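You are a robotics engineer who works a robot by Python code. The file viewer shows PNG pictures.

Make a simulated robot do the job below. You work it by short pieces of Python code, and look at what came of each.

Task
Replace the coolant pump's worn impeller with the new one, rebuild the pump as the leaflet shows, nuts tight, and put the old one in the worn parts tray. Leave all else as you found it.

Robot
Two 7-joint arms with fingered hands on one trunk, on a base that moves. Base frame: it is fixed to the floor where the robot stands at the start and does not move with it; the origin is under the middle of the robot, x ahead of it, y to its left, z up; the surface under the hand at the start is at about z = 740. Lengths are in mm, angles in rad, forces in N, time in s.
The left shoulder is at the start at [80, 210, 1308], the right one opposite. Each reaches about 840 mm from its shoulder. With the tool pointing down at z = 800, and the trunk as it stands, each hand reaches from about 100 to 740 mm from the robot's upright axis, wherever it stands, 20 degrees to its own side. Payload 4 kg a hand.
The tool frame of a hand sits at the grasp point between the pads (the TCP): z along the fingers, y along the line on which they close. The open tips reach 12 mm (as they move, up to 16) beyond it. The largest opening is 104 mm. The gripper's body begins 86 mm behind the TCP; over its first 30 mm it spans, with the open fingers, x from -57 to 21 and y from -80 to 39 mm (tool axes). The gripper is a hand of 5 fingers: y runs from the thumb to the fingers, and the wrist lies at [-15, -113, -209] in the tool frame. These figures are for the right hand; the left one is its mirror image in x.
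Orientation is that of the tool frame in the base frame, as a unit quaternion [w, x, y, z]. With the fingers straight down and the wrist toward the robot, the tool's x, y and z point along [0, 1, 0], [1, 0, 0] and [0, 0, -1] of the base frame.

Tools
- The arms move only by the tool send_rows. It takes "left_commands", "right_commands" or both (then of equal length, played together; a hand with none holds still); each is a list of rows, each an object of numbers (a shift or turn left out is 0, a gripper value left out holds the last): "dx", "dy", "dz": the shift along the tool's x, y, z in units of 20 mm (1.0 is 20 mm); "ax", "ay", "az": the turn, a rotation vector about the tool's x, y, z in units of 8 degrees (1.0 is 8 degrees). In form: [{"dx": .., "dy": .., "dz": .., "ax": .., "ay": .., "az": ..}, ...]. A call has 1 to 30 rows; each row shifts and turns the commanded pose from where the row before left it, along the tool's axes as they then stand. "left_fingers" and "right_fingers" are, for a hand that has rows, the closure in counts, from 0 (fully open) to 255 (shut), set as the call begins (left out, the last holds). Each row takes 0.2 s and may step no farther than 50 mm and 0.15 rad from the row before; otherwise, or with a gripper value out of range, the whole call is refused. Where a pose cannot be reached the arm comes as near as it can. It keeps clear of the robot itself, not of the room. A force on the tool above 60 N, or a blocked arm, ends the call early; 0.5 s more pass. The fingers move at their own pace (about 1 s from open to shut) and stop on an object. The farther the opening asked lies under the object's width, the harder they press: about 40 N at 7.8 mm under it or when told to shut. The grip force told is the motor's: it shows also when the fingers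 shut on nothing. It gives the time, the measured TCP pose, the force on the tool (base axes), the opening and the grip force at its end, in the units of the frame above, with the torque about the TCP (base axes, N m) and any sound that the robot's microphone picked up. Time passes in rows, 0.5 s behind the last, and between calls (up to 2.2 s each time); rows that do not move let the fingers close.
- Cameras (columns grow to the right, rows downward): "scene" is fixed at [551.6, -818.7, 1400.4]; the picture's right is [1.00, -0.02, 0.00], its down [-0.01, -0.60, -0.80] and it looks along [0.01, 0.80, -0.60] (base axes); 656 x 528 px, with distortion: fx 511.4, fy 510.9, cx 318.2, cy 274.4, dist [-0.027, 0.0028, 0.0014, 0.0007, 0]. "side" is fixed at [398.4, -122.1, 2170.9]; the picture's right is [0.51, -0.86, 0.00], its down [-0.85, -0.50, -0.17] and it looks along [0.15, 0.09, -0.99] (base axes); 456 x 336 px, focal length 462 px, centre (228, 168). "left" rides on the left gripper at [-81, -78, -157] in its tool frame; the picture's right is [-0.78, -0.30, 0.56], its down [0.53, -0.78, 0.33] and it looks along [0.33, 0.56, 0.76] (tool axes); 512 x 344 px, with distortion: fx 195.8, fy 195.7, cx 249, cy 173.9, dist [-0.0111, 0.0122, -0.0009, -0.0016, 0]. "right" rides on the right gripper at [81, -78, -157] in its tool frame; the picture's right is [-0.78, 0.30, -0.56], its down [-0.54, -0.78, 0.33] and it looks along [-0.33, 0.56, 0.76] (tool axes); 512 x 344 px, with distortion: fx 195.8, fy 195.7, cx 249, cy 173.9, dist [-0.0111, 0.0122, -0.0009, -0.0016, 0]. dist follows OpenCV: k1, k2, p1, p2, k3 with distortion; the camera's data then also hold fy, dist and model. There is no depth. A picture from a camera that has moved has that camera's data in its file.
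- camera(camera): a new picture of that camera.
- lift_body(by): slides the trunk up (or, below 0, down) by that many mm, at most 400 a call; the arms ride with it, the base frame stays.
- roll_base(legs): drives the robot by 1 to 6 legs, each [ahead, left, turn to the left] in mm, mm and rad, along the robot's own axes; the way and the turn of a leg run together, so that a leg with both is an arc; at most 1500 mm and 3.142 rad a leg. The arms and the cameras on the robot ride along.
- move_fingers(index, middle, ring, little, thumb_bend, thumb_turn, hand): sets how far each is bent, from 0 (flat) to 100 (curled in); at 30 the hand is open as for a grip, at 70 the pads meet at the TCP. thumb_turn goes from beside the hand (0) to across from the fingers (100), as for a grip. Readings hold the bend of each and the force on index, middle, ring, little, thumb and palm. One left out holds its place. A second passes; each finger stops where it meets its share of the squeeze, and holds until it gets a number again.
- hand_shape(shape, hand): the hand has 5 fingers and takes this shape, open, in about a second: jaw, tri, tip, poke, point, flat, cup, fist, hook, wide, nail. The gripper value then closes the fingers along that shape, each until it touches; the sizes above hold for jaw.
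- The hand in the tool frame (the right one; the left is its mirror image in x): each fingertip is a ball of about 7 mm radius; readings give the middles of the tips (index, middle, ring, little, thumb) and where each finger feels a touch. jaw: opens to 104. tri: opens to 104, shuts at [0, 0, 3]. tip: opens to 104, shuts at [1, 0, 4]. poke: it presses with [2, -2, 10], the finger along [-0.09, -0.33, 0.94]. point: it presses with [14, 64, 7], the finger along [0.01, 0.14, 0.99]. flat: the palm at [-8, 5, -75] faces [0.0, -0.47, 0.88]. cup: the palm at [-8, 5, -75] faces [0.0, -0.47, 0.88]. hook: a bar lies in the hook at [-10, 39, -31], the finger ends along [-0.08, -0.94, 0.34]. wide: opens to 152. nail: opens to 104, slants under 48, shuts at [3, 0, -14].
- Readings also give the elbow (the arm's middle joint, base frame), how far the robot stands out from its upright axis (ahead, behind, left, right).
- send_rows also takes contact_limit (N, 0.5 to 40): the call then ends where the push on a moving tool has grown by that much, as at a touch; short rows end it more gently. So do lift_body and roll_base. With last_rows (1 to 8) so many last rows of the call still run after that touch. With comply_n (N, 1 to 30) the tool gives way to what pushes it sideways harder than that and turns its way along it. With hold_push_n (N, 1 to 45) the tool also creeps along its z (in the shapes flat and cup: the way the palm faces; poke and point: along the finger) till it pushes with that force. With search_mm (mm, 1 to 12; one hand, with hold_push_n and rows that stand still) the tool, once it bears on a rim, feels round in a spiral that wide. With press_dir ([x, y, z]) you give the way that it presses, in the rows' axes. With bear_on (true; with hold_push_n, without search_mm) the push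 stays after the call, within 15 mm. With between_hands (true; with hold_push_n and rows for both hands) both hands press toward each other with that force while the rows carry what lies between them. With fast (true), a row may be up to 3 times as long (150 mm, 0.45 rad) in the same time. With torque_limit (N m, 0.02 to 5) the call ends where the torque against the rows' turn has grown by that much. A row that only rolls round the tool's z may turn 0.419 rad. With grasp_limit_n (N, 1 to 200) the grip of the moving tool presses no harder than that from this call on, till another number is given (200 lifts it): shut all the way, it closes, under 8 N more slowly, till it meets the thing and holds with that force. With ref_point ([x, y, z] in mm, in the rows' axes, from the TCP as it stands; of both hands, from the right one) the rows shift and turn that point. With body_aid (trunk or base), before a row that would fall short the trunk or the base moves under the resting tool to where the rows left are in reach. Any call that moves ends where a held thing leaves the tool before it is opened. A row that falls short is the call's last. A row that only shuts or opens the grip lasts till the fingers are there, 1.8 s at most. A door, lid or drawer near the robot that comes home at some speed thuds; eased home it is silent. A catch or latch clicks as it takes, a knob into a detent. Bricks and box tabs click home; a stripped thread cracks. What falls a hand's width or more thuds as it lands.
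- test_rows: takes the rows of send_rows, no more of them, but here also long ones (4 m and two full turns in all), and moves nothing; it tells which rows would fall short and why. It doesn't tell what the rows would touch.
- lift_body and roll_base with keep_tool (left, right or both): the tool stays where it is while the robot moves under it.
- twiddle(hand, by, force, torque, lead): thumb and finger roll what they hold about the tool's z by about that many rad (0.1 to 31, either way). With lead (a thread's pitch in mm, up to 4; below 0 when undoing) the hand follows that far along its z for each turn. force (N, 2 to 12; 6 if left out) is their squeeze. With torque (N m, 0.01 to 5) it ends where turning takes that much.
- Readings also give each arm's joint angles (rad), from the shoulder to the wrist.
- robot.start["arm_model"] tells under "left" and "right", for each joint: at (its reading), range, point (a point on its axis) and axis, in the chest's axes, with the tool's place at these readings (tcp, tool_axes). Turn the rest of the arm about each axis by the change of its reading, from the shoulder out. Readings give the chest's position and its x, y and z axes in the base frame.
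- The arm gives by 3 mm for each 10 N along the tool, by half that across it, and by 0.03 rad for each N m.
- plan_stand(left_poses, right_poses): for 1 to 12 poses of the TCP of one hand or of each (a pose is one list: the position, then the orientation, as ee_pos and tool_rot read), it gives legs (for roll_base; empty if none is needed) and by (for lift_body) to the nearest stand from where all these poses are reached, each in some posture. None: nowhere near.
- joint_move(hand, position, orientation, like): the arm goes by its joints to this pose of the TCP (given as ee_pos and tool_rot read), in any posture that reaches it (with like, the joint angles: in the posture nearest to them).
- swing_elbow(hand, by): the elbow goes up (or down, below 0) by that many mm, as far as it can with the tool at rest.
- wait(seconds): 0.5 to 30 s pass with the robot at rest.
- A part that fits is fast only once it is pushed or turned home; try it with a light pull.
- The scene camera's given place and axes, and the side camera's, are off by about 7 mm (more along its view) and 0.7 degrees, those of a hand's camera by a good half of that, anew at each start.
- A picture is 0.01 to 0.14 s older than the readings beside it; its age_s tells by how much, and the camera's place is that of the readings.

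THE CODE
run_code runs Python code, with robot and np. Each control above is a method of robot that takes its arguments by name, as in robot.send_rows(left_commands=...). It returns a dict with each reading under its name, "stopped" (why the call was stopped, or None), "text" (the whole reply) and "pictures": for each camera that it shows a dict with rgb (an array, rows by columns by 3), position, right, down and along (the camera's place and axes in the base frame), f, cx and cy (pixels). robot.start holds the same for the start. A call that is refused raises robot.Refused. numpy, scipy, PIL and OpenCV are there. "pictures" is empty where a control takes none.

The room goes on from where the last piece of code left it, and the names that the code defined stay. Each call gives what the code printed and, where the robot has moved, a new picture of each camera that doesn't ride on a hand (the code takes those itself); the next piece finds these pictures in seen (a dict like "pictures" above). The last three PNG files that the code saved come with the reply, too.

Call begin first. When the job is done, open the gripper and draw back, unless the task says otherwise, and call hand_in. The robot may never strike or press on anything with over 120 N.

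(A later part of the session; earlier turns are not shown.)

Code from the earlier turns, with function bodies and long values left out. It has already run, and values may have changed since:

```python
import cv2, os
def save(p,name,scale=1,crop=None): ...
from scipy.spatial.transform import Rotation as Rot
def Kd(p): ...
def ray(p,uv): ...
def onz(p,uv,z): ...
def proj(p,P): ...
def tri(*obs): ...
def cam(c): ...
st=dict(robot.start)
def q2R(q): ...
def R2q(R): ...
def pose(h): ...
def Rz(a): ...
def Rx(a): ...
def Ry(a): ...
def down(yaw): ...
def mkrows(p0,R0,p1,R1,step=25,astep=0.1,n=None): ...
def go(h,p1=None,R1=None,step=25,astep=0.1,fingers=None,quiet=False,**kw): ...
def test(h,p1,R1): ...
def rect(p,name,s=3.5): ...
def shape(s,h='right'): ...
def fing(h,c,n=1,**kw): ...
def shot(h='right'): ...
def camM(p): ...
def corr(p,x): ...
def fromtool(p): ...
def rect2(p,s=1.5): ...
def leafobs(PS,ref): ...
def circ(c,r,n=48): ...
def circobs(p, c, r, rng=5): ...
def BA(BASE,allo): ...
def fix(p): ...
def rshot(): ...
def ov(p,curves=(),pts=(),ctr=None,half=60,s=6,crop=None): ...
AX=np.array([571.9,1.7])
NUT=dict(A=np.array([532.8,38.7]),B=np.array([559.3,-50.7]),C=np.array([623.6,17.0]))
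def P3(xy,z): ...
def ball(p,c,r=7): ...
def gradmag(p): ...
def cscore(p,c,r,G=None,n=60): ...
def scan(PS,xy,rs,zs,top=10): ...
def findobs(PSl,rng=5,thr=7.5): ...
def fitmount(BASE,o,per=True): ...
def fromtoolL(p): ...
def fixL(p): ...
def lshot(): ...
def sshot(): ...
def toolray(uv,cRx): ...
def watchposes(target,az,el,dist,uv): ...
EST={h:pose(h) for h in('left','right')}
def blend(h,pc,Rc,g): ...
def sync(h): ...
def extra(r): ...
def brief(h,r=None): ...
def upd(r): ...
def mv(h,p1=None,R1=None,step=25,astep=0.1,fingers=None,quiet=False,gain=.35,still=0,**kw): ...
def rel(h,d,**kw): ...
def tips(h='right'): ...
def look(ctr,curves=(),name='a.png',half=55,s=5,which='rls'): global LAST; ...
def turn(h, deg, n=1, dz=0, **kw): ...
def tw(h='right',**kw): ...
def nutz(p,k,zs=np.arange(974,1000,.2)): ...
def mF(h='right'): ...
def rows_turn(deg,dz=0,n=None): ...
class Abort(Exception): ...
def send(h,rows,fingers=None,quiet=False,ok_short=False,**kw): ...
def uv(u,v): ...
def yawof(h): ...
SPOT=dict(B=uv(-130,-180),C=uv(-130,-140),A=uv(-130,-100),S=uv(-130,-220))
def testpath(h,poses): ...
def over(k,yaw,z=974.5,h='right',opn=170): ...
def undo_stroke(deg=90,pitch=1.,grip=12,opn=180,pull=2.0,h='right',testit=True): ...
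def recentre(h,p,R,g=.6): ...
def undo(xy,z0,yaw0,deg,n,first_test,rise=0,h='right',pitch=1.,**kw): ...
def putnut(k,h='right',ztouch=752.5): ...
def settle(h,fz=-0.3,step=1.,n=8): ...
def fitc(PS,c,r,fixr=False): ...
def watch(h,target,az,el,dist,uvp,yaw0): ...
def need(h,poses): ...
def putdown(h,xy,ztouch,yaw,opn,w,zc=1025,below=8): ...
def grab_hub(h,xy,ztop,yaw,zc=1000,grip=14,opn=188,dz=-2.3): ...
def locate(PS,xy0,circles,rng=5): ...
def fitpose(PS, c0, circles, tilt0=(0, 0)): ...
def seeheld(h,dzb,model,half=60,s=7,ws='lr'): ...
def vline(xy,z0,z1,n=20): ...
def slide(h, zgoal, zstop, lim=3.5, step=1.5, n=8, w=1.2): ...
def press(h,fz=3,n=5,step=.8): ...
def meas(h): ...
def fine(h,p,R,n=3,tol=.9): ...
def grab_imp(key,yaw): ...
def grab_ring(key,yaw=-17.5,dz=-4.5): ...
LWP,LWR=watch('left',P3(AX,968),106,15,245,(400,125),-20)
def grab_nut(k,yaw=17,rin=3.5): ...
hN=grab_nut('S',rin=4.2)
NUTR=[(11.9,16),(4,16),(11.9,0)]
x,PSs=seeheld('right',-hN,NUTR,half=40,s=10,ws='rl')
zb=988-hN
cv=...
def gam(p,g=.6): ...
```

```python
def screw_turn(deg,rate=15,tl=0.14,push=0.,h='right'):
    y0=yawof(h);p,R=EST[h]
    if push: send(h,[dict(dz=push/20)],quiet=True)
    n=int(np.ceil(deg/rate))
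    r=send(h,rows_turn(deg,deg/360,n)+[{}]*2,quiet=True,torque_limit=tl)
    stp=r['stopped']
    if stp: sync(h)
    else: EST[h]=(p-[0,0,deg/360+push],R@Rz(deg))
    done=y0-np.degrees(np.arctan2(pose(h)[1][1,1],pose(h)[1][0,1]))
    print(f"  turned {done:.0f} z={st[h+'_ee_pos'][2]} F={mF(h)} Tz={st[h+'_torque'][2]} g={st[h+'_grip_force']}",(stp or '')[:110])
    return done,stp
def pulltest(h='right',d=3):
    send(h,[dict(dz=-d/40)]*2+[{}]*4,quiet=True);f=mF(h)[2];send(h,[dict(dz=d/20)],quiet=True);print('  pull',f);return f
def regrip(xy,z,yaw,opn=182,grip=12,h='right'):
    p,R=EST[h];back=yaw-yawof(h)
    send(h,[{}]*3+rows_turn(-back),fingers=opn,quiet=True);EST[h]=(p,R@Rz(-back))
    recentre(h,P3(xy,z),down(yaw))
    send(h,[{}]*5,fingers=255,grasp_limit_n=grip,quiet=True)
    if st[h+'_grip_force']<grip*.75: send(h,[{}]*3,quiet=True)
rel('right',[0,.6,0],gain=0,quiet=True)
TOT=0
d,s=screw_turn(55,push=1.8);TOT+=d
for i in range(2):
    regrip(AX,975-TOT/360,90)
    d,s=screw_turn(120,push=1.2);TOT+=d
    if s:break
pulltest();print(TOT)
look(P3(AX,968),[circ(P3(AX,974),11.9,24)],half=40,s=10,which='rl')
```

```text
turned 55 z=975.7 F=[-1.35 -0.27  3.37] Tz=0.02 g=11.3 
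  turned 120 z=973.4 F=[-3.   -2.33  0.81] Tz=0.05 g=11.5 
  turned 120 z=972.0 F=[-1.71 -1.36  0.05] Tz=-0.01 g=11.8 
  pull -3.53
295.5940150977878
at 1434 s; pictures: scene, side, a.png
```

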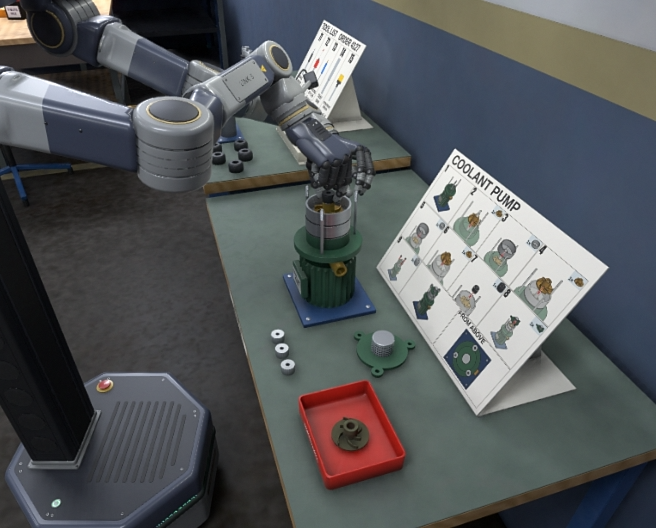

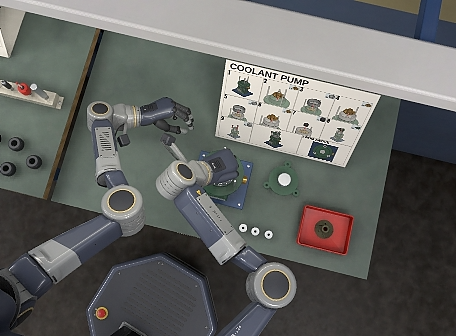

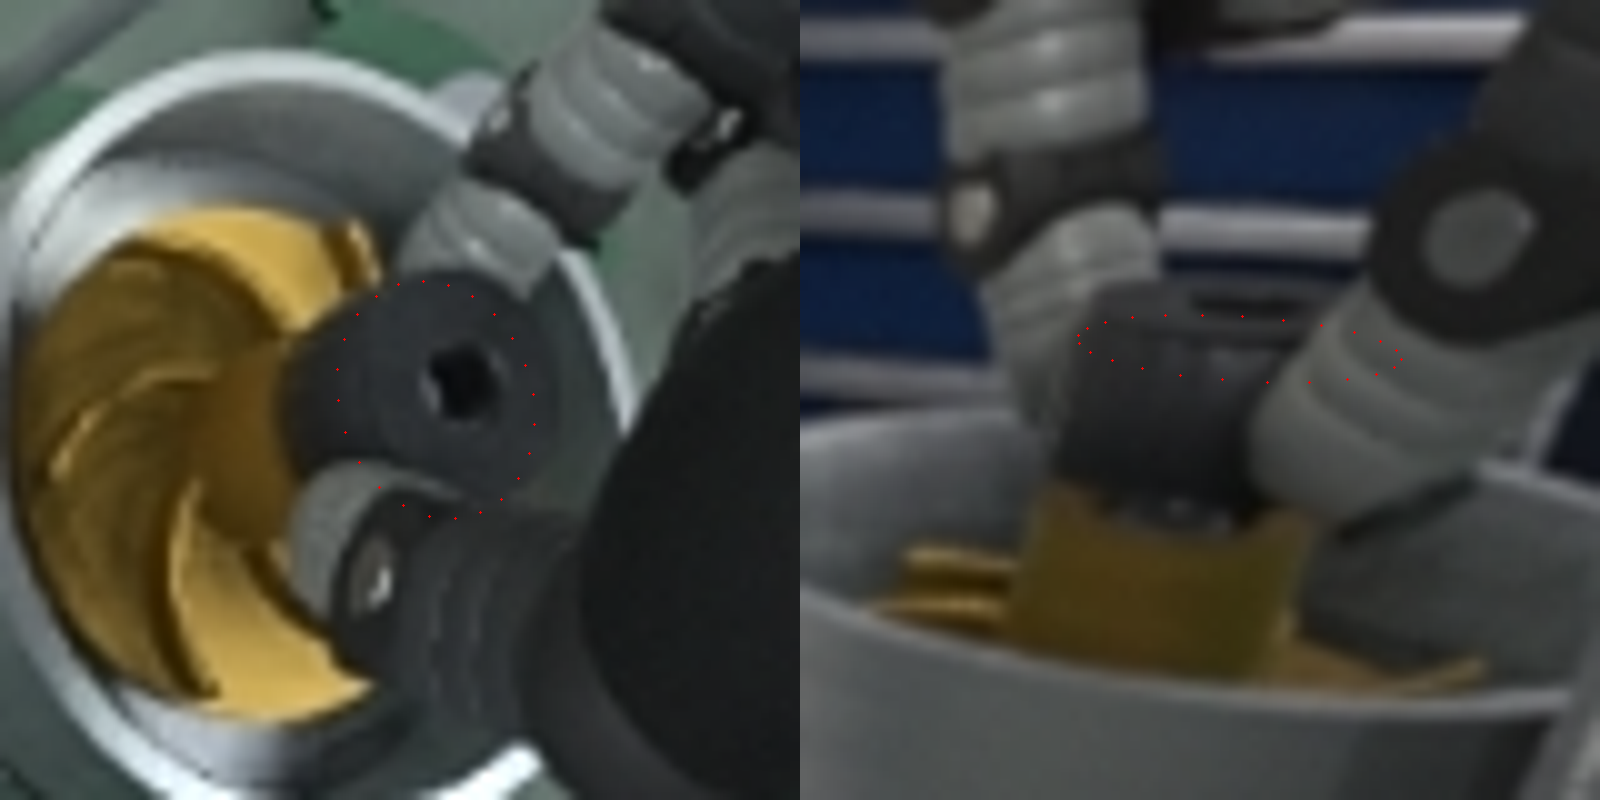

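```python
for i in range(14):
    regrip(AX,975.3-min(TOT,1550)/360,90)
    d,s=screw_turn(120,rate=15 if TOT<1250 else 8);TOT+=d
    if s:break
print(TOT)
look(P3(AX,968),[circ(P3(AX,974),11.9,24)],half=40,s=10,which='rl')
```

```text
turned 120 z=973.6 F=[-1.37 -0.31  0.12] Tz=0.02 g=12.0 
  turned 120 z=972.7 F=[-1.54 -3.09  0.71] Tz=0.04 g=11.7 
  turned 120 z=974.4 F=[ 0.89 -1.2  -0.17] Tz=0.03 g=12.2 
  turned 120 z=974.4 F=[ 1.9  -0.59 -0.29] Tz=-0.02 g=12.3 
  turned 121 z=972.2 F=[ 2.25  0.04 -0.4 ] Tz=-0.02 g=10.8 
  turned 120 z=972.4 F=[-1.27 -1.49 -0.18] Tz=0.02 g=11.8 
  turned 120 z=972.7 F=[-0.68 -2.68  0.09] Tz=-0.01 g=12.1 
  turned 120 z=971.3 F=[ 1.18 -4.2   0.16] Tz=0.04 g=11.8 
  turned 120 z=972.0 F=[ 4.85  3.58 -0.13] Tz=0.05 g=12.1 
  turned 120 z=972.0 F=[ 2.52 -0.8   0.68] Tz=0.09 g=11.8 
  turned 85 z=972.7 F=[ 0.  -1.6 -0.2] Tz=0.2 g=11.6 stopped in row 12 (right hand): the torque grew by the amount asked; the commanded pose is now the measured on
1582.082284670708
at 1533 s; pictures: scene, side, a.png
```

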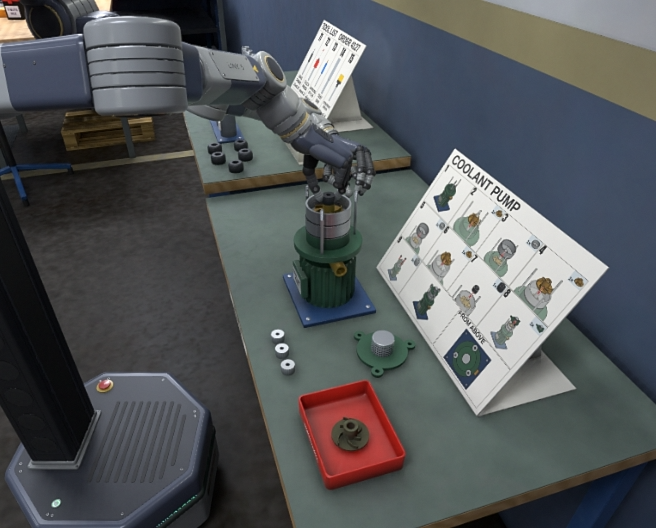

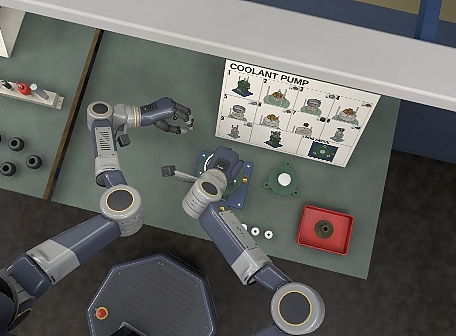

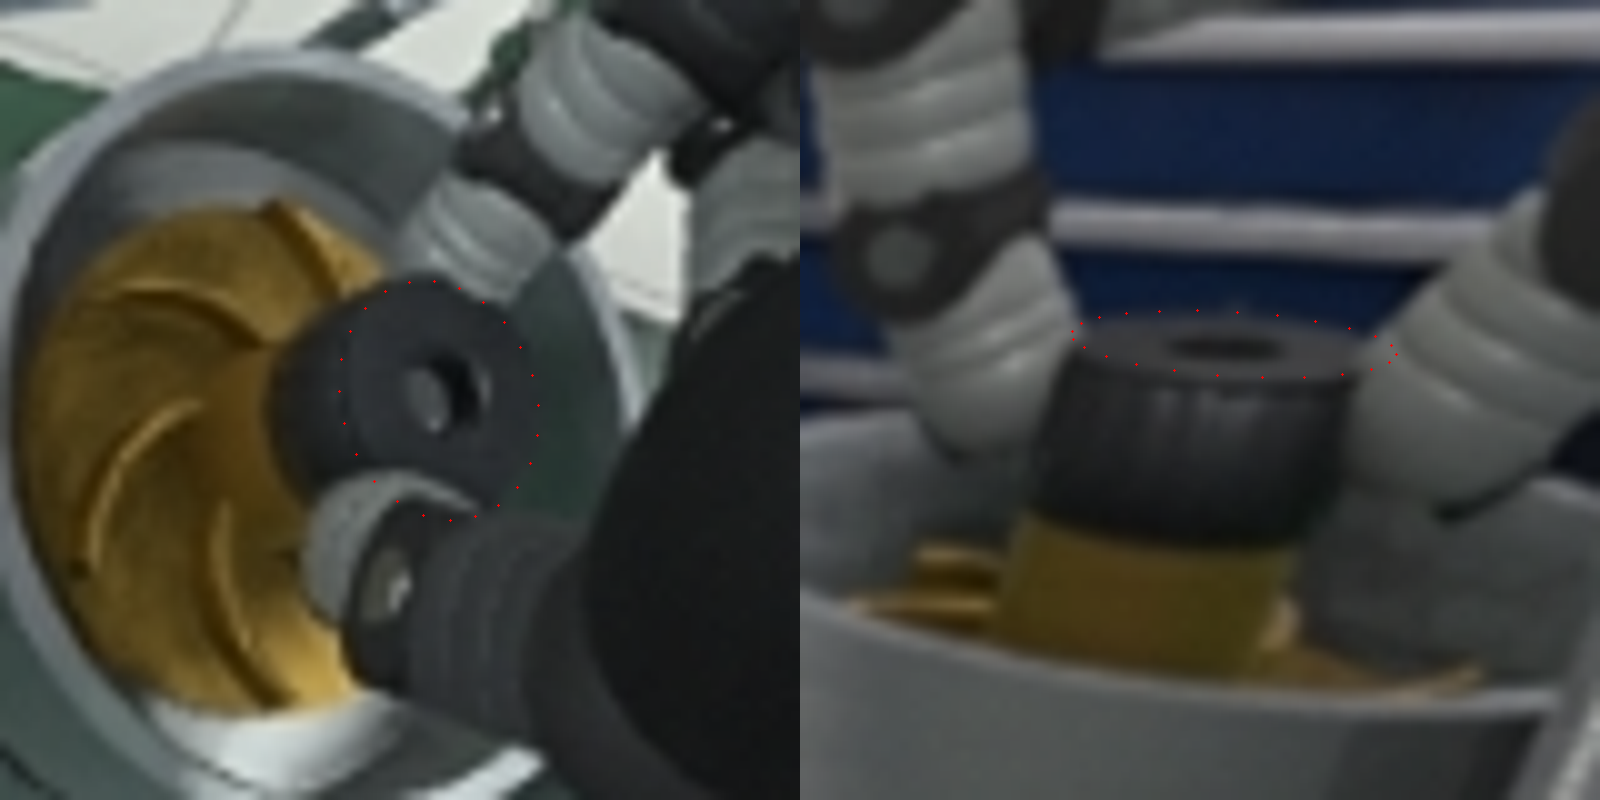

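```python
def snug(tmax=0.35,n=10,step=3,grip=25,h='right'):
    send(h,[{}]*5,fingers=255,grasp_limit_n=grip,quiet=True);out=[(0,st[h+'_torque'][2])]
    for i in range(n):
        r=send(h,rows_turn(step,0,1)+[{}],quiet=True);EST[h]=(EST[h][0],EST[h][1]@Rz(step))
        out.append(((i+1)*step,st[h+'_torque'][2]))
        if out[-1][1]>=tmax:break
    print('  snug',out,'F',st[h+'_wrist_force'],'g',st[h+'_grip_force']);return out
snug(n=8)
```

```text
snug [(0, 0.22), (3, 0.23), (6, 0.23), (9, 0.27), (12, 0.22), (15, 0.24), (18, 0.24), (21, 0.29), (24, 0.3)] F [-0.9, -4.0, 1.6] g 24.9
at 1538 s; pictures: scene, side
```

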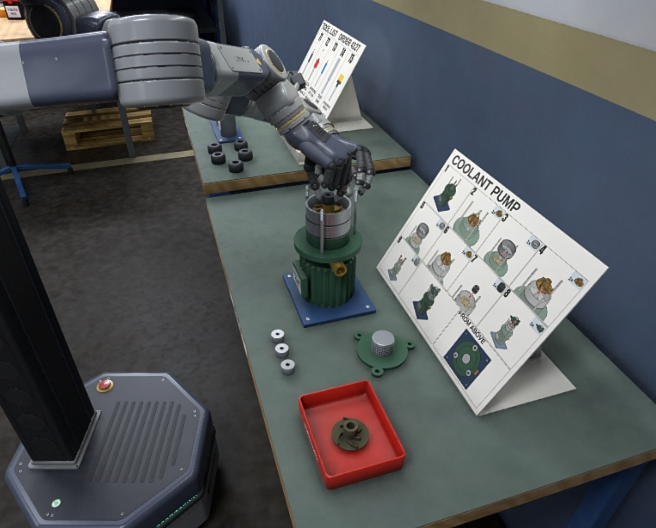

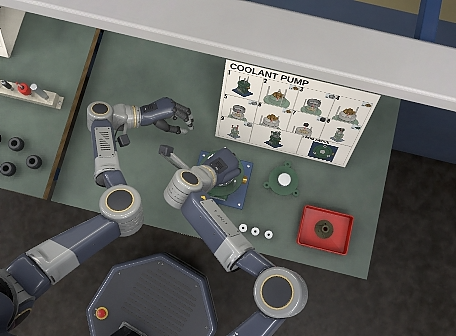

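```python
out=[]
for d in [-3,-3,-3,-3,3,3,3,3]:
    send('right',rows_turn(d,0,1)+[{}],quiet=True);EST['right']=(EST['right'][0],EST['right'][1]@Rz(d));out.append((d,st['right_torque'][2]))
print(out);brief('right');tips()
```

```text
[(-3, 0.21), (-3, 0.21), (-3, 0.19), (-3, 0.16), (3, 0.22), (3, 0.19), (3, 0.26), (3, 0.22)]
[1542.9] r p=[570.5   2.4 972.2] yaw=-19.0 tilt=[0.001, -0.009] F=[-0.5, -0.7, 0.2] T=[0.02, -0.01, 0.22] w=16.5 g=24.6 ff=(25.4, 0.0, 25.3)
   tips [ 0.8 14.7  3.3] [ -0.7 -14.7   2.1] touch [[0.0, 12.3, 3.9], None, None, None, [0.0, -11.5, 2.0]] meanF None
at 1543 s; pictures: scene, side
```

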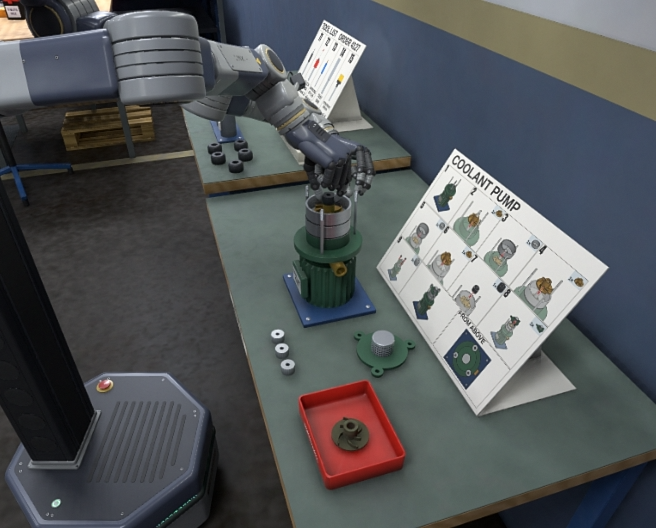

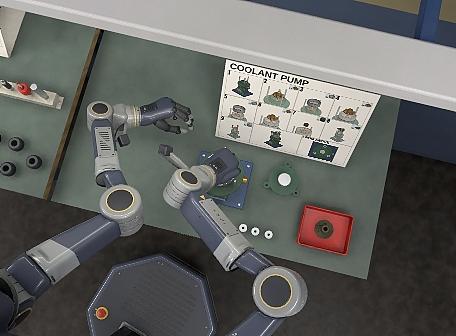

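```python
send('right',[{}]*3,fingers=182)
regrip(AX,971.5,80,grip=20)
out=[(0,st['right_torque'][2])]
for i in range(14):
    d=3 if i<4 else 6
    send('right',rows_turn(d,0,1)+[{}],quiet=True);EST['right']=(EST['right'][0],EST['right'][1]@Rz(d));out.append((out[-1][0]+d,st['right_torque'][2]))
    if out[-1][1]>.3:break
print(out);brief('right')
```

```text
[1544.4] r p=[570.    2.1 971.9] yaw=-19.4 tilt=[-0.001, -0.008] F=[-0.4, -0.1, -0.5] T=[0.0, -0.01, 0.0] w=31.7 g=0.1 ff=(0.0, 0.0, 0.0)
[1554.1] r p=[569.2  12.  971. ] yaw=62.8 tilt=[-0.001, 0.013] F=[2.0, 9.2, -0.8] T=[0.06, 0.03, 0.0] w=5.1 g=20.4 ff=(18.4, 0.1, 0.1) STOP=stopped in row 2 (right hand): the held thing left the tool; the commanded pose is now the
Traceback (most recent call last):
  File "code87", line 7, in <module>
    send('right',rows_turn(d,0,1)+[{}],quiet=True);EST['right']=(EST['right'][0],EST['right'][1]@Rz(d));out.append((out[-1][0]+d,st['right_torque'][2]))
    ~~~~^^^^^^^^^^^^^^^^^^^^^^^^^^^^^^^^^^^^^^^^^^
  File "code25", line 9, in send
    sync(h);brief(h);raise Abort(r['stopped'])
                     ^^^^^^^^^^^^^^^^^^^^^^^^^
Abort: stopped in row 2 (right hand): the held thing left the tool; the commanded pose is now the measured one
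at 1554 s; pictures: scene, side
```

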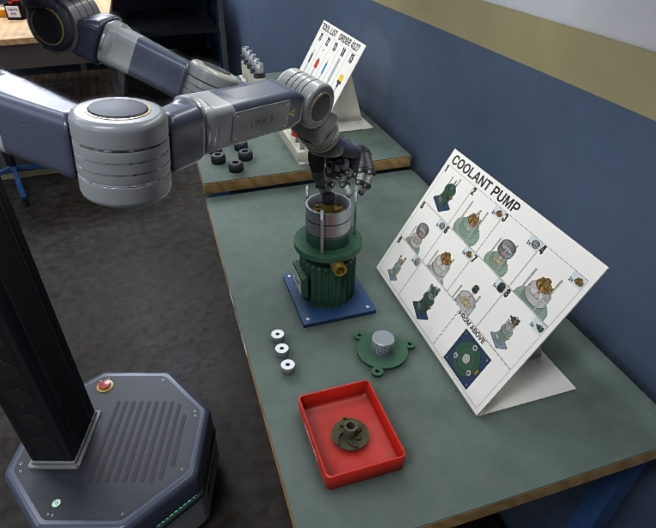

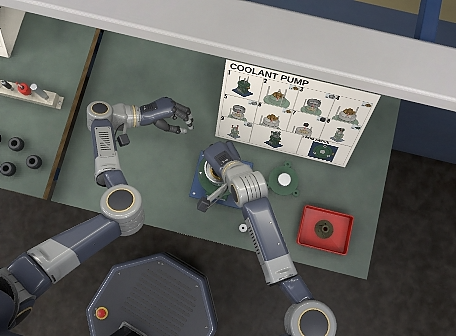

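```python
print(out);tips();print(st['right_bend'],st['right_finger forces'])
look(P3(AX,968),[circ(P3(AX,974),11.9,24)],half=55,s=7,which='rl')
```

```text
[(0, 0.07), (3, 0.08), (6, 0.17), (9, 0.18), (12, 0.29)]
   tips [1.7 5.1 3.1] [ 9.   2.9 -2.8] touch [[1.8, 2.4, 3.6], None, None, None, None] meanF None
[71.0, 100.0, 100.0, 100.0, 72.0, 98.0] [18.4, 0.1, 0.0, 0.0, 0.1, 0.0]
at 1554 s; pictures: a.png
```

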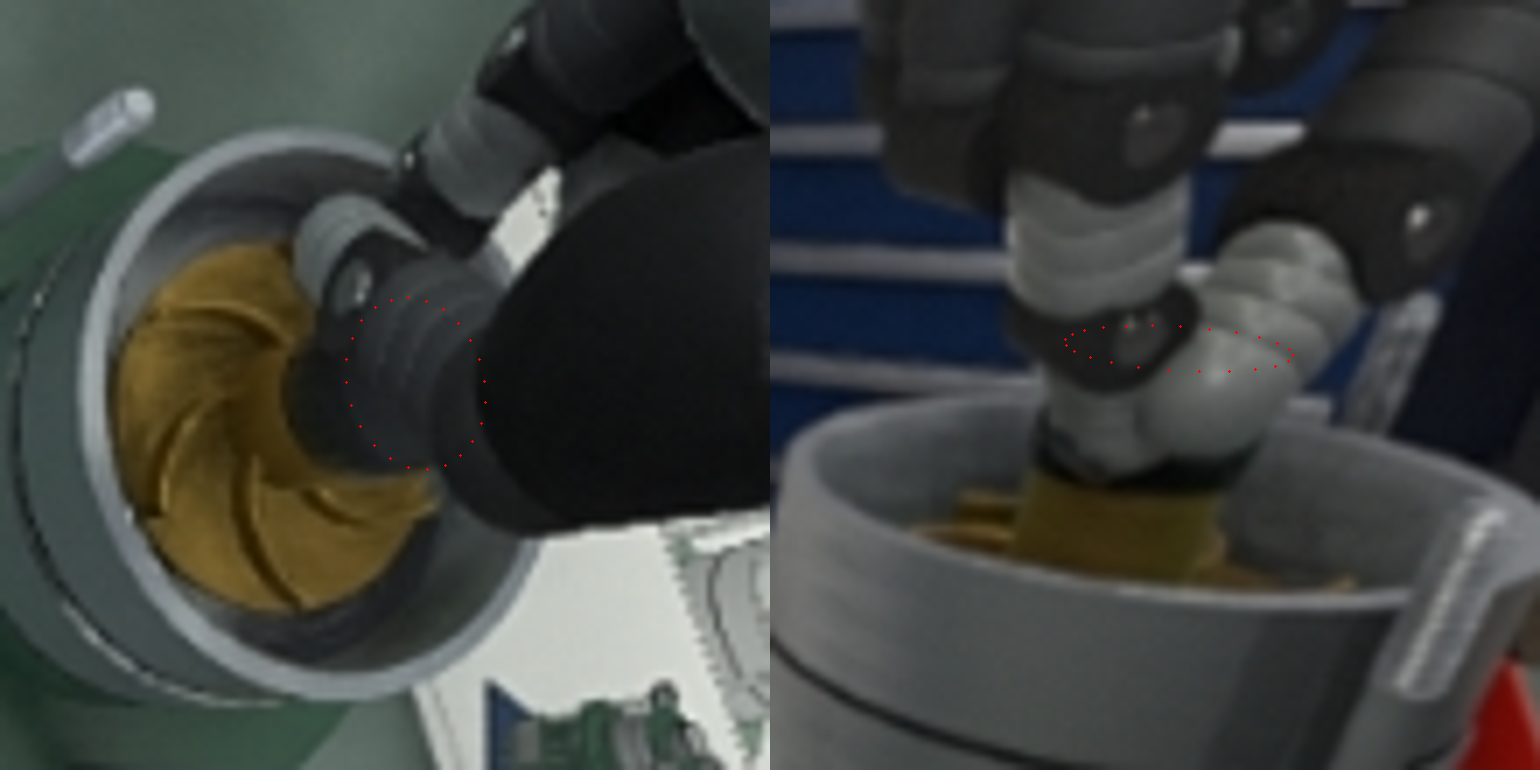

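```python
sync('right')
send('right',[{}]*3,grasp_limit_n=3)
rel('right',[0,3,1],step=1.5,still=2);tips()
rel('right',[0,1,18],step=3,contact_limit=6);tips()
rel('right',[0,0,20],fingers=170,still=3)
mv('right',[600,-70,1010],down(20),still=2)
look(P3(AX,958),[circ(P3(AX,974),11.9,24),circ(P3(AX,956),42)],half=55,s=7,which='rl')
```

```text
[1555.2] r p=[566.5  10.2 973.8] yaw=62.9 tilt=[-0.002, 0.011] F=[-2.7, 6.7, 1.6] T=[0.04, -0.01, 0.02] w=0.2 g=4.1 ff=(0.0, 0.0, 9.3)
[1556.7] r p=[567.4  13.9 974.7] yaw=62.9 tilt=[-0.002, 0.011] F=[-3.2, 5.9, 3.3] T=[0.02, 0.0, -0.02] w=0.2 g=3.0 ff=(0.0, 0.1, 0.0)
   tips [2.  4.1 4.2] [ 8.8 -0.2  0.7] touch None meanF None
[1558.5] r p=[570.   11.2 985.9] yaw=62.7 tilt=[-0.002, 0.007] F=[-0.5, 0.4, 1.6] T=[0.0, -0.03, -0.03] w=0.2 g=2.0 ff=(0.0, 0.0, 0.0) STOP=stopped in row 7 (right hand): the held thing left the tool; the commanded pose is now the
   tips [2.4 2.9 4.4] [ 3.8 -6.6  3.2] touch None meanF None
[1559.7] r p=[ 570.1   11.1 1005.2] yaw=62.7 tilt=[-0.002, 0.007] F=[-0.5, 0.8, 0.1] T=[-0.01, 0.03, 0.01] w=35.5 g=0.2 ff=(0.1, 0.0, 0.0)
[1561.9] r p=[ 599.8  -71.1 1010.2] yaw=20.0 tilt=[0.004, -0.001] F=[-0.8, -0.4, 0.4] T=[0.0, 0.01, -0.02] w=35.6 g=0.1 ff=(0.0, 0.0, 0.1)
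at 1562 s; pictures: scene, side, a.png
```

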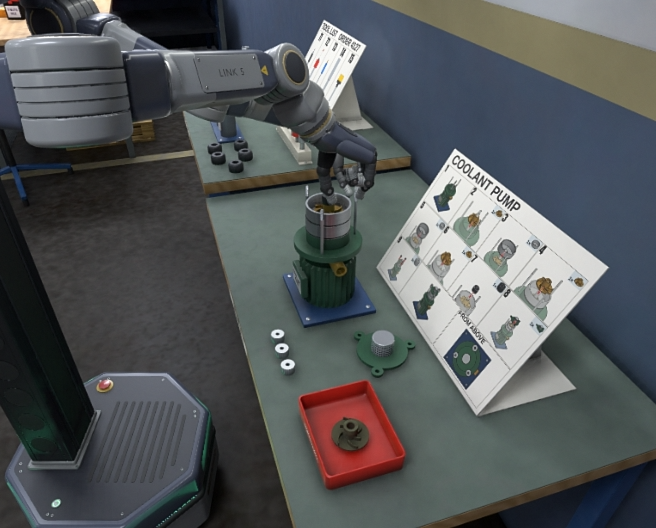

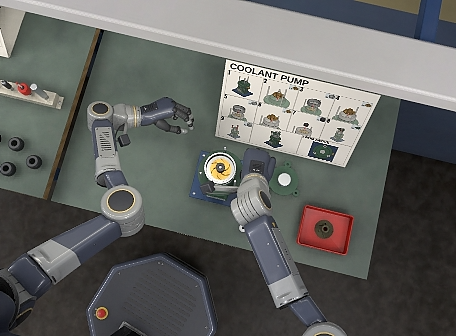

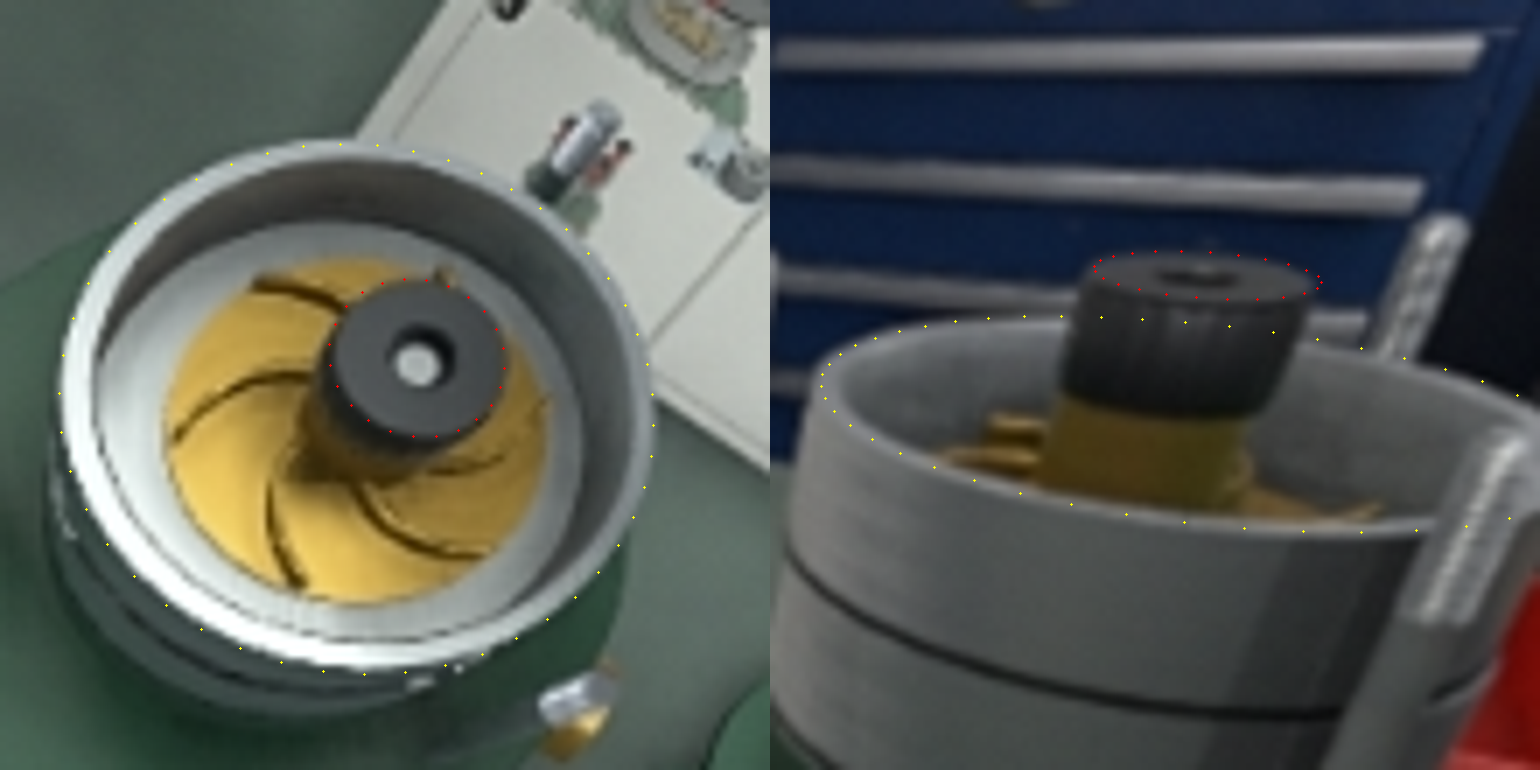

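```python
shape('tri');send('right',[{}]*3,fingers=175,quiet=True)
mv('right',P3(AX,1005),down(55),quiet=True);fine('right',P3(AX,988),down(55))
r=mv('right',P3(AX,970.5),step=3,contact_limit=3)
fine('right',P3(AX,970.5),down(55))
send('right',[{}]*6,fingers=255,grasp_limit_n=14);tips()
o=snug(tmax=.33,n=14,step=2.5,grip=24);tips()
def unwind(h='right'):
    out=[]
    for i in range(8):
        if st[h+'_torque'][2]<.14:break
        send(h,rows_turn(-2.5,0,1)+[{}],quiet=True);EST[h]=(EST[h][0],EST[h][1]@Rz(-2.5));out.append(st[h+'_torque'][2])
    print('  unwind',out)
unwind()
send('right',[{}]*4,fingers=175)
rel('right',[0,0,35],step=5,still=2)
look(P3(AX,965),[circ(P3(AX,974),11.9,24),circ(P3(AX,956),42)],half=55,s=7,which='rl')
```

```text
fine err [0.03 0.35 0.61]
[1569.9] r p=[572.5   2.3 971.3] yaw=55.0 tilt=[0.002, -0.001] F=[-0.7, 1.1, 0.2] T=[0.0, -0.01, -0.01] w=31.0 g=0.0 ff=(0.0, 0.1, 0.0)
  fine err [ 0.09 -0.33  0.81]
[1573.6] r p=[571.8   1.3 971.8] yaw=55.0 tilt=[0.002, -0.001] F=[-0.1, 1.1, 0.5] T=[0.0, 0.0, -0.01] w=17.1 g=13.3 ff=(5.1, 5.6, 10.5)
   tips [ 9.1 12.5  2.9] [ -0.2 -17.    3.3] touch [[6.1, 7.7, 3.1], [-8.2, 8.8, 4.2], None, None, [-0.6, -12.7, 3.8]] meanF None
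  snug [(0, -0.05), (2.5, -0.1), (5.0, -0.03), (7.5, -0.08), (10.0, -0.02), (12.5, 0.0), (15.0, 0.09), (17.5, 0.17), (20.0, 0.17), (22.5, 0.21), (25.0, 0.25), (27.5, 0.25), (30.0, 0.33)] F [-1.3, 1.0, -0.1] g 23.4
   tips [ 9.  11.2  4.3] [ -1.3 -15.7   1.8] touch [[6.1, 9.4, 4.0], [-9.3, 7.8, 3.9], None, None, [0.1, -11.1, 1.6]] meanF None
  unwind [0.25, 0.21, 0.21, 0.14, 0.09]
[1588.0] r p=[571.8   1.3 971.8] yaw=37.5 tilt=[-0.004, -0.0] F=[-0.4, 0.0, -0.1] T=[-0.03, -0.01, 0.04] w=33.8 g=0.1 ff=(0.0, 0.0, 0.1)
[1590.0] r p=[ 572.2   -0.9 1006.6] yaw=37.5 tilt=[-0.006, 0.001] F=[0.5, 0.0, -0.5] T=[0.03, -0.01, -0.03] w=33.5 g=0.1 ff=(0.0, 0.0, 0.0)
at 1590 s; pictures: scene, side, a.png
```

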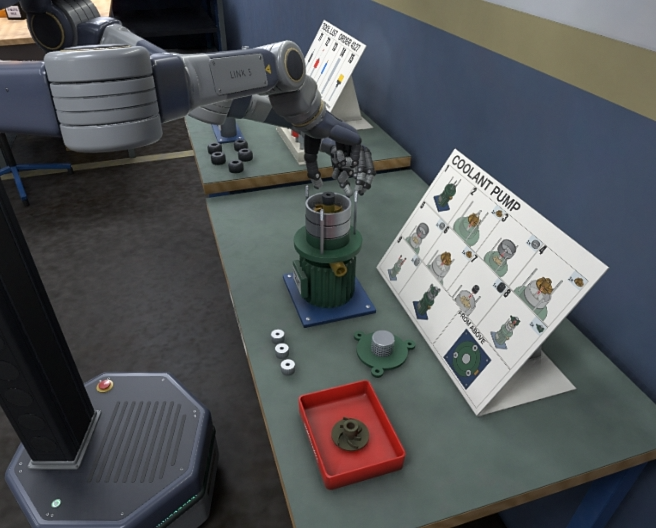

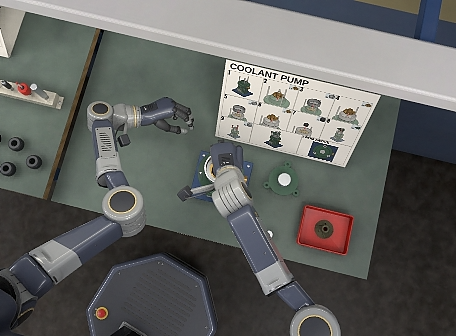

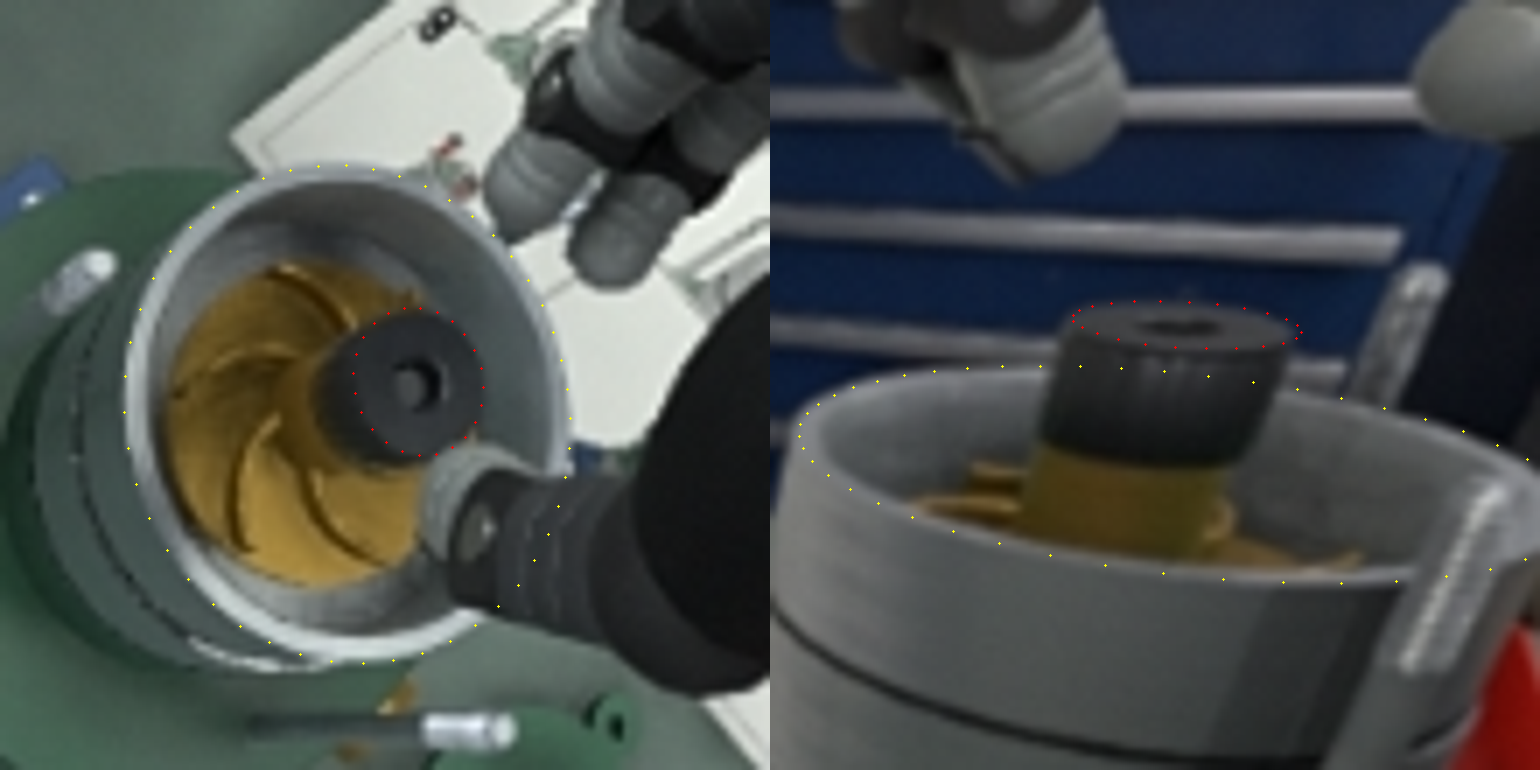

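```python
xy=SPOT['cover']
mv('right',P3(xy,1010),down(40),fingers=115,quiet=True);mv('right',P3(xy,830),quiet=True,still=2)
def covercurves(x):
    # x: centre of the cover's top face, tilt x, tilt y, lug angle
    Rt=Rot.from_rotvec([np.radians(x[3]),np.radians(x[4]),0]).as_matrix()
    cv=[circ([0,0,0],45.8,60),circ([0,0,29],19.4,40)]
    for a in (0,120,240):
        c=53.9*np.array([np.cos(np.radians(x[5]+a)),np.sin(np.radians(x[5]+a)),0]);cv+=[circ(c,4.6,20),circ(c,11.2,28)]
    return [x[:3]+c@Rt.T for c in cv]
def fitcover(PS,x0,free=(0,1,2,3,4,5),ntry=8):
    from scipy.optimize import minimize
    Gs=[gradmag(p) for p in PS];free=list(free);x0=np.array(x0,float)
    def sc(p,G,cv):
        gx,gy=G;u=proj(p,cv);t=np.roll(u,-1,0)-np.roll(u,1,0);nn=np.stack([t[:,1],-t[:,0]],1);nn/=np.linalg.norm(nn,axis=1)[:,None]+1e-9
        m=u.astype(np.float32)[None]
        a=cv2.remap(gx,m[...,0],m[...,1],cv2.INTER_LINEAR)[0];b=cv2.remap(gy,m[...,0],m[...,1],cv2.INTER_LINEAR)[0]
        return np.sqrt(np.linalg.norm(a*nn[:,:1]+b*nn[:,1:],axis=1)).sum()
    def full(y): x=x0.copy();x[free]=y;return x
    f=lambda y:-np.mean([sc(p,G,cv) for p,G in zip(PS,Gs) for cv in covercurves(full(y))])
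    rs=[];rg=np.random.default_rng(0)
    for i in range(ntry):
        y0=x0[free]+(rg.normal(size=len(free))*1.2 if i else 0)
        s=minimize(f,y0,method='Nelder-Mead',options=dict(initial_simplex=np.vstack([y0,y0+np.eye(len(free))]),xatol=.05,fatol=.05));rs.append((s.fun,full(s.x)))
    rs.sort(key=lambda a:a[0])
    for r_ in rs[:3]:print('  fit',round(-r_[0],1),r_[1])
    return rs[0][1]
p=rshot();xc=fitcover([p],[xy[0],xy[1],750,0,0,16.5],free=(0,1,5))
save(ov(p,covercurves(xc),ctr=xc[:3],half=75,s=6),'a.png')
```

```text
fit 116.5 [ 666.74 -165.79  750.      0.      0.     14.95]
  fit 116.5 [ 666.71 -165.73  750.      0.      0.     15.03]
  fit 116.5 [ 666.72 -165.75  750.      0.      0.     14.97]
at 1594 s; pictures: scene, side, a.png
```

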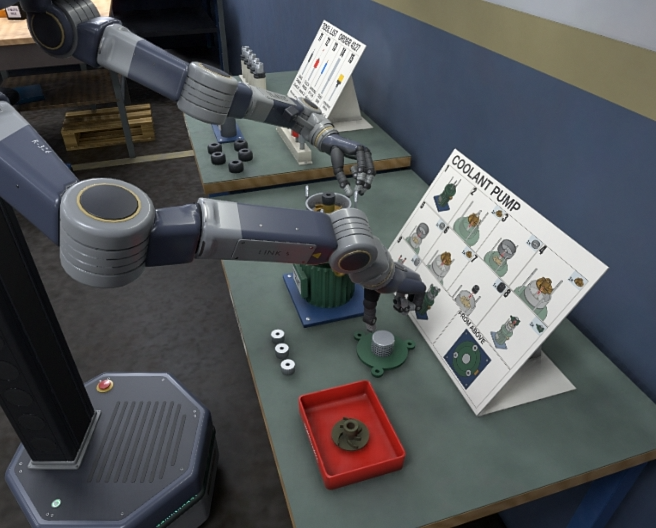

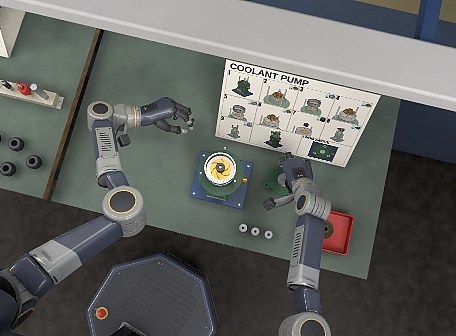

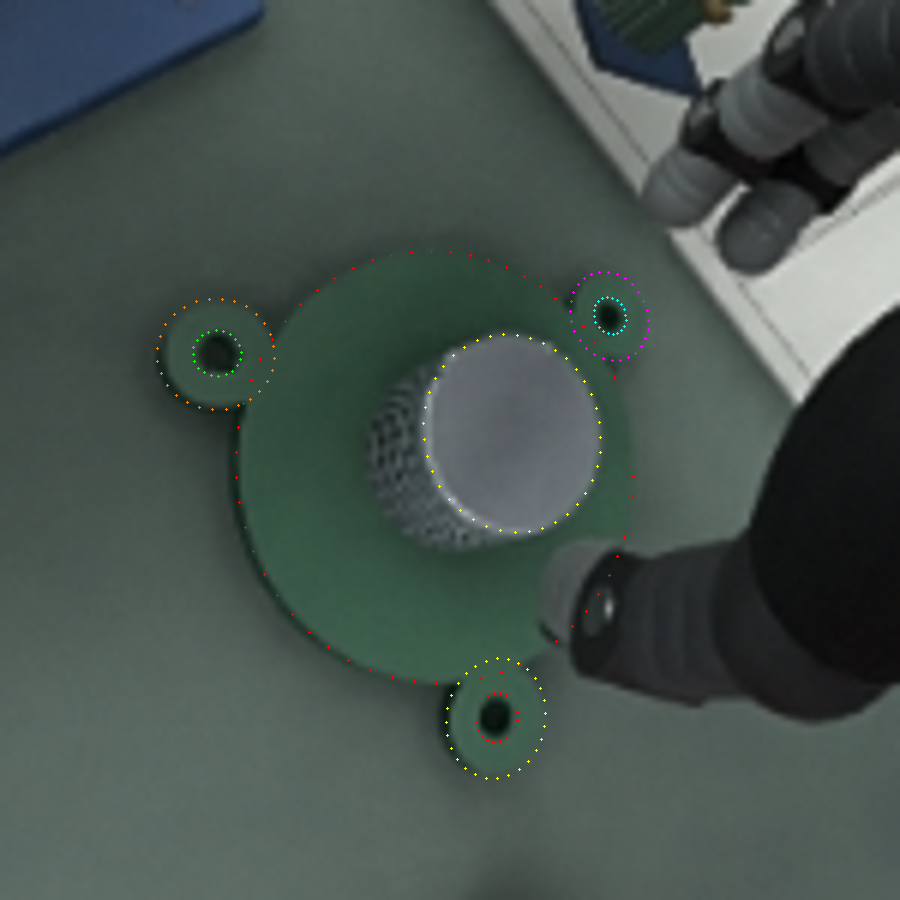

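```python
g=xc[:2]+1.2*np.array([np.cos(np.radians(38.5)),np.sin(np.radians(38.5))])
fine('right',P3(g,800),down(38.5))
r=mv('right',P3(g,768),step=3,contact_limit=3)
if r['stopped']: raise Abort('touch')
fine('right',P3(g,768),down(38.5))
send('right',[{}]*10,fingers=255,grasp_limit_n=20);tips();print(st['right_fingertips'][1],mF())
rel('right',[0,0,10],step=2.5,still=2);print(mF())
mv('right',P3(g,1030),step=15,quiet=True)
TGT=AX+1.5*np.array([np.cos(np.radians(40)),np.sin(np.radians(40))])
mv('right',P3(TGT,1030),down(40),step=12,quiet=True)
mv('right',P3(TGT,1012),step=6,quiet=True)
fine('right',P3(TGT,1010),down(40))
PSs=[rshot(),lshot()];xc=fitcover(PSs,[AX[0],AX[1],992,0,0,16.5])
save(np.hstack([ov(p,covercurves(xc)+[circ(P3(NUT[k],972),3,12) for k in 'ABC'],ctr=P3(AX,985),half=95,s=4.5) for p in PSs]),'a.png')
```

```text
fine err [ 0.51 -0.59  0.09]
[1599.4] r p=[ 668.6 -165.7  768.2] yaw=38.3 tilt=[0.001, 0.002] F=[-0.5, 0.3, -0.1] T=[-0.01, 0.04, 0.0] w=56.2 g=0.1 ff=(0.0, 0.0, 0.1)
  fine err [ 0.49 -0.44  1.15]
[1604.3] r p=[ 668.2 -165.8  768.6] yaw=38.7 tilt=[0.0, -0.004] F=[1.0, -0.6, -0.1] T=[-0.02, 0.01, 0.03] w=30.7 g=20.2 ff=(9.4, 7.8, 16.7)
   tips [ 9.3 20.9  4.1] [ -0.1 -26.1   2.7] touch [[8.7, 15.2, 4.6], [-6.9, 17.4, 2.8], None, None, [1.3, -20.7, 2.5]] meanF None
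[-9.2, 21.1, 2.7] [ 0.32 -0.01  0.08]
[1605.6] r p=[ 667.5 -167.1  778.9] yaw=38.8 tilt=[0.0, -0.004] F=[0.3, 0.3, -3.6] T=[-0.01, 0.01, 0.03] w=30.0 g=19.7 ff=(9.7, 7.5, 16.9)
[-0.43  0.1  -4.22]
  fine err [ 0.11 -0.56 -0.13]
  fit 125.6 [573.03   1.39 989.16   0.92   1.22  16.43]
  fit 124.5 [572.7    2.05 988.99  -0.27   0.48  15.78]
  fit 124.1 [572.44   2.25 989.35   1.03   0.79  17.92]
at 1616 s; pictures: scene, side, a.png
```

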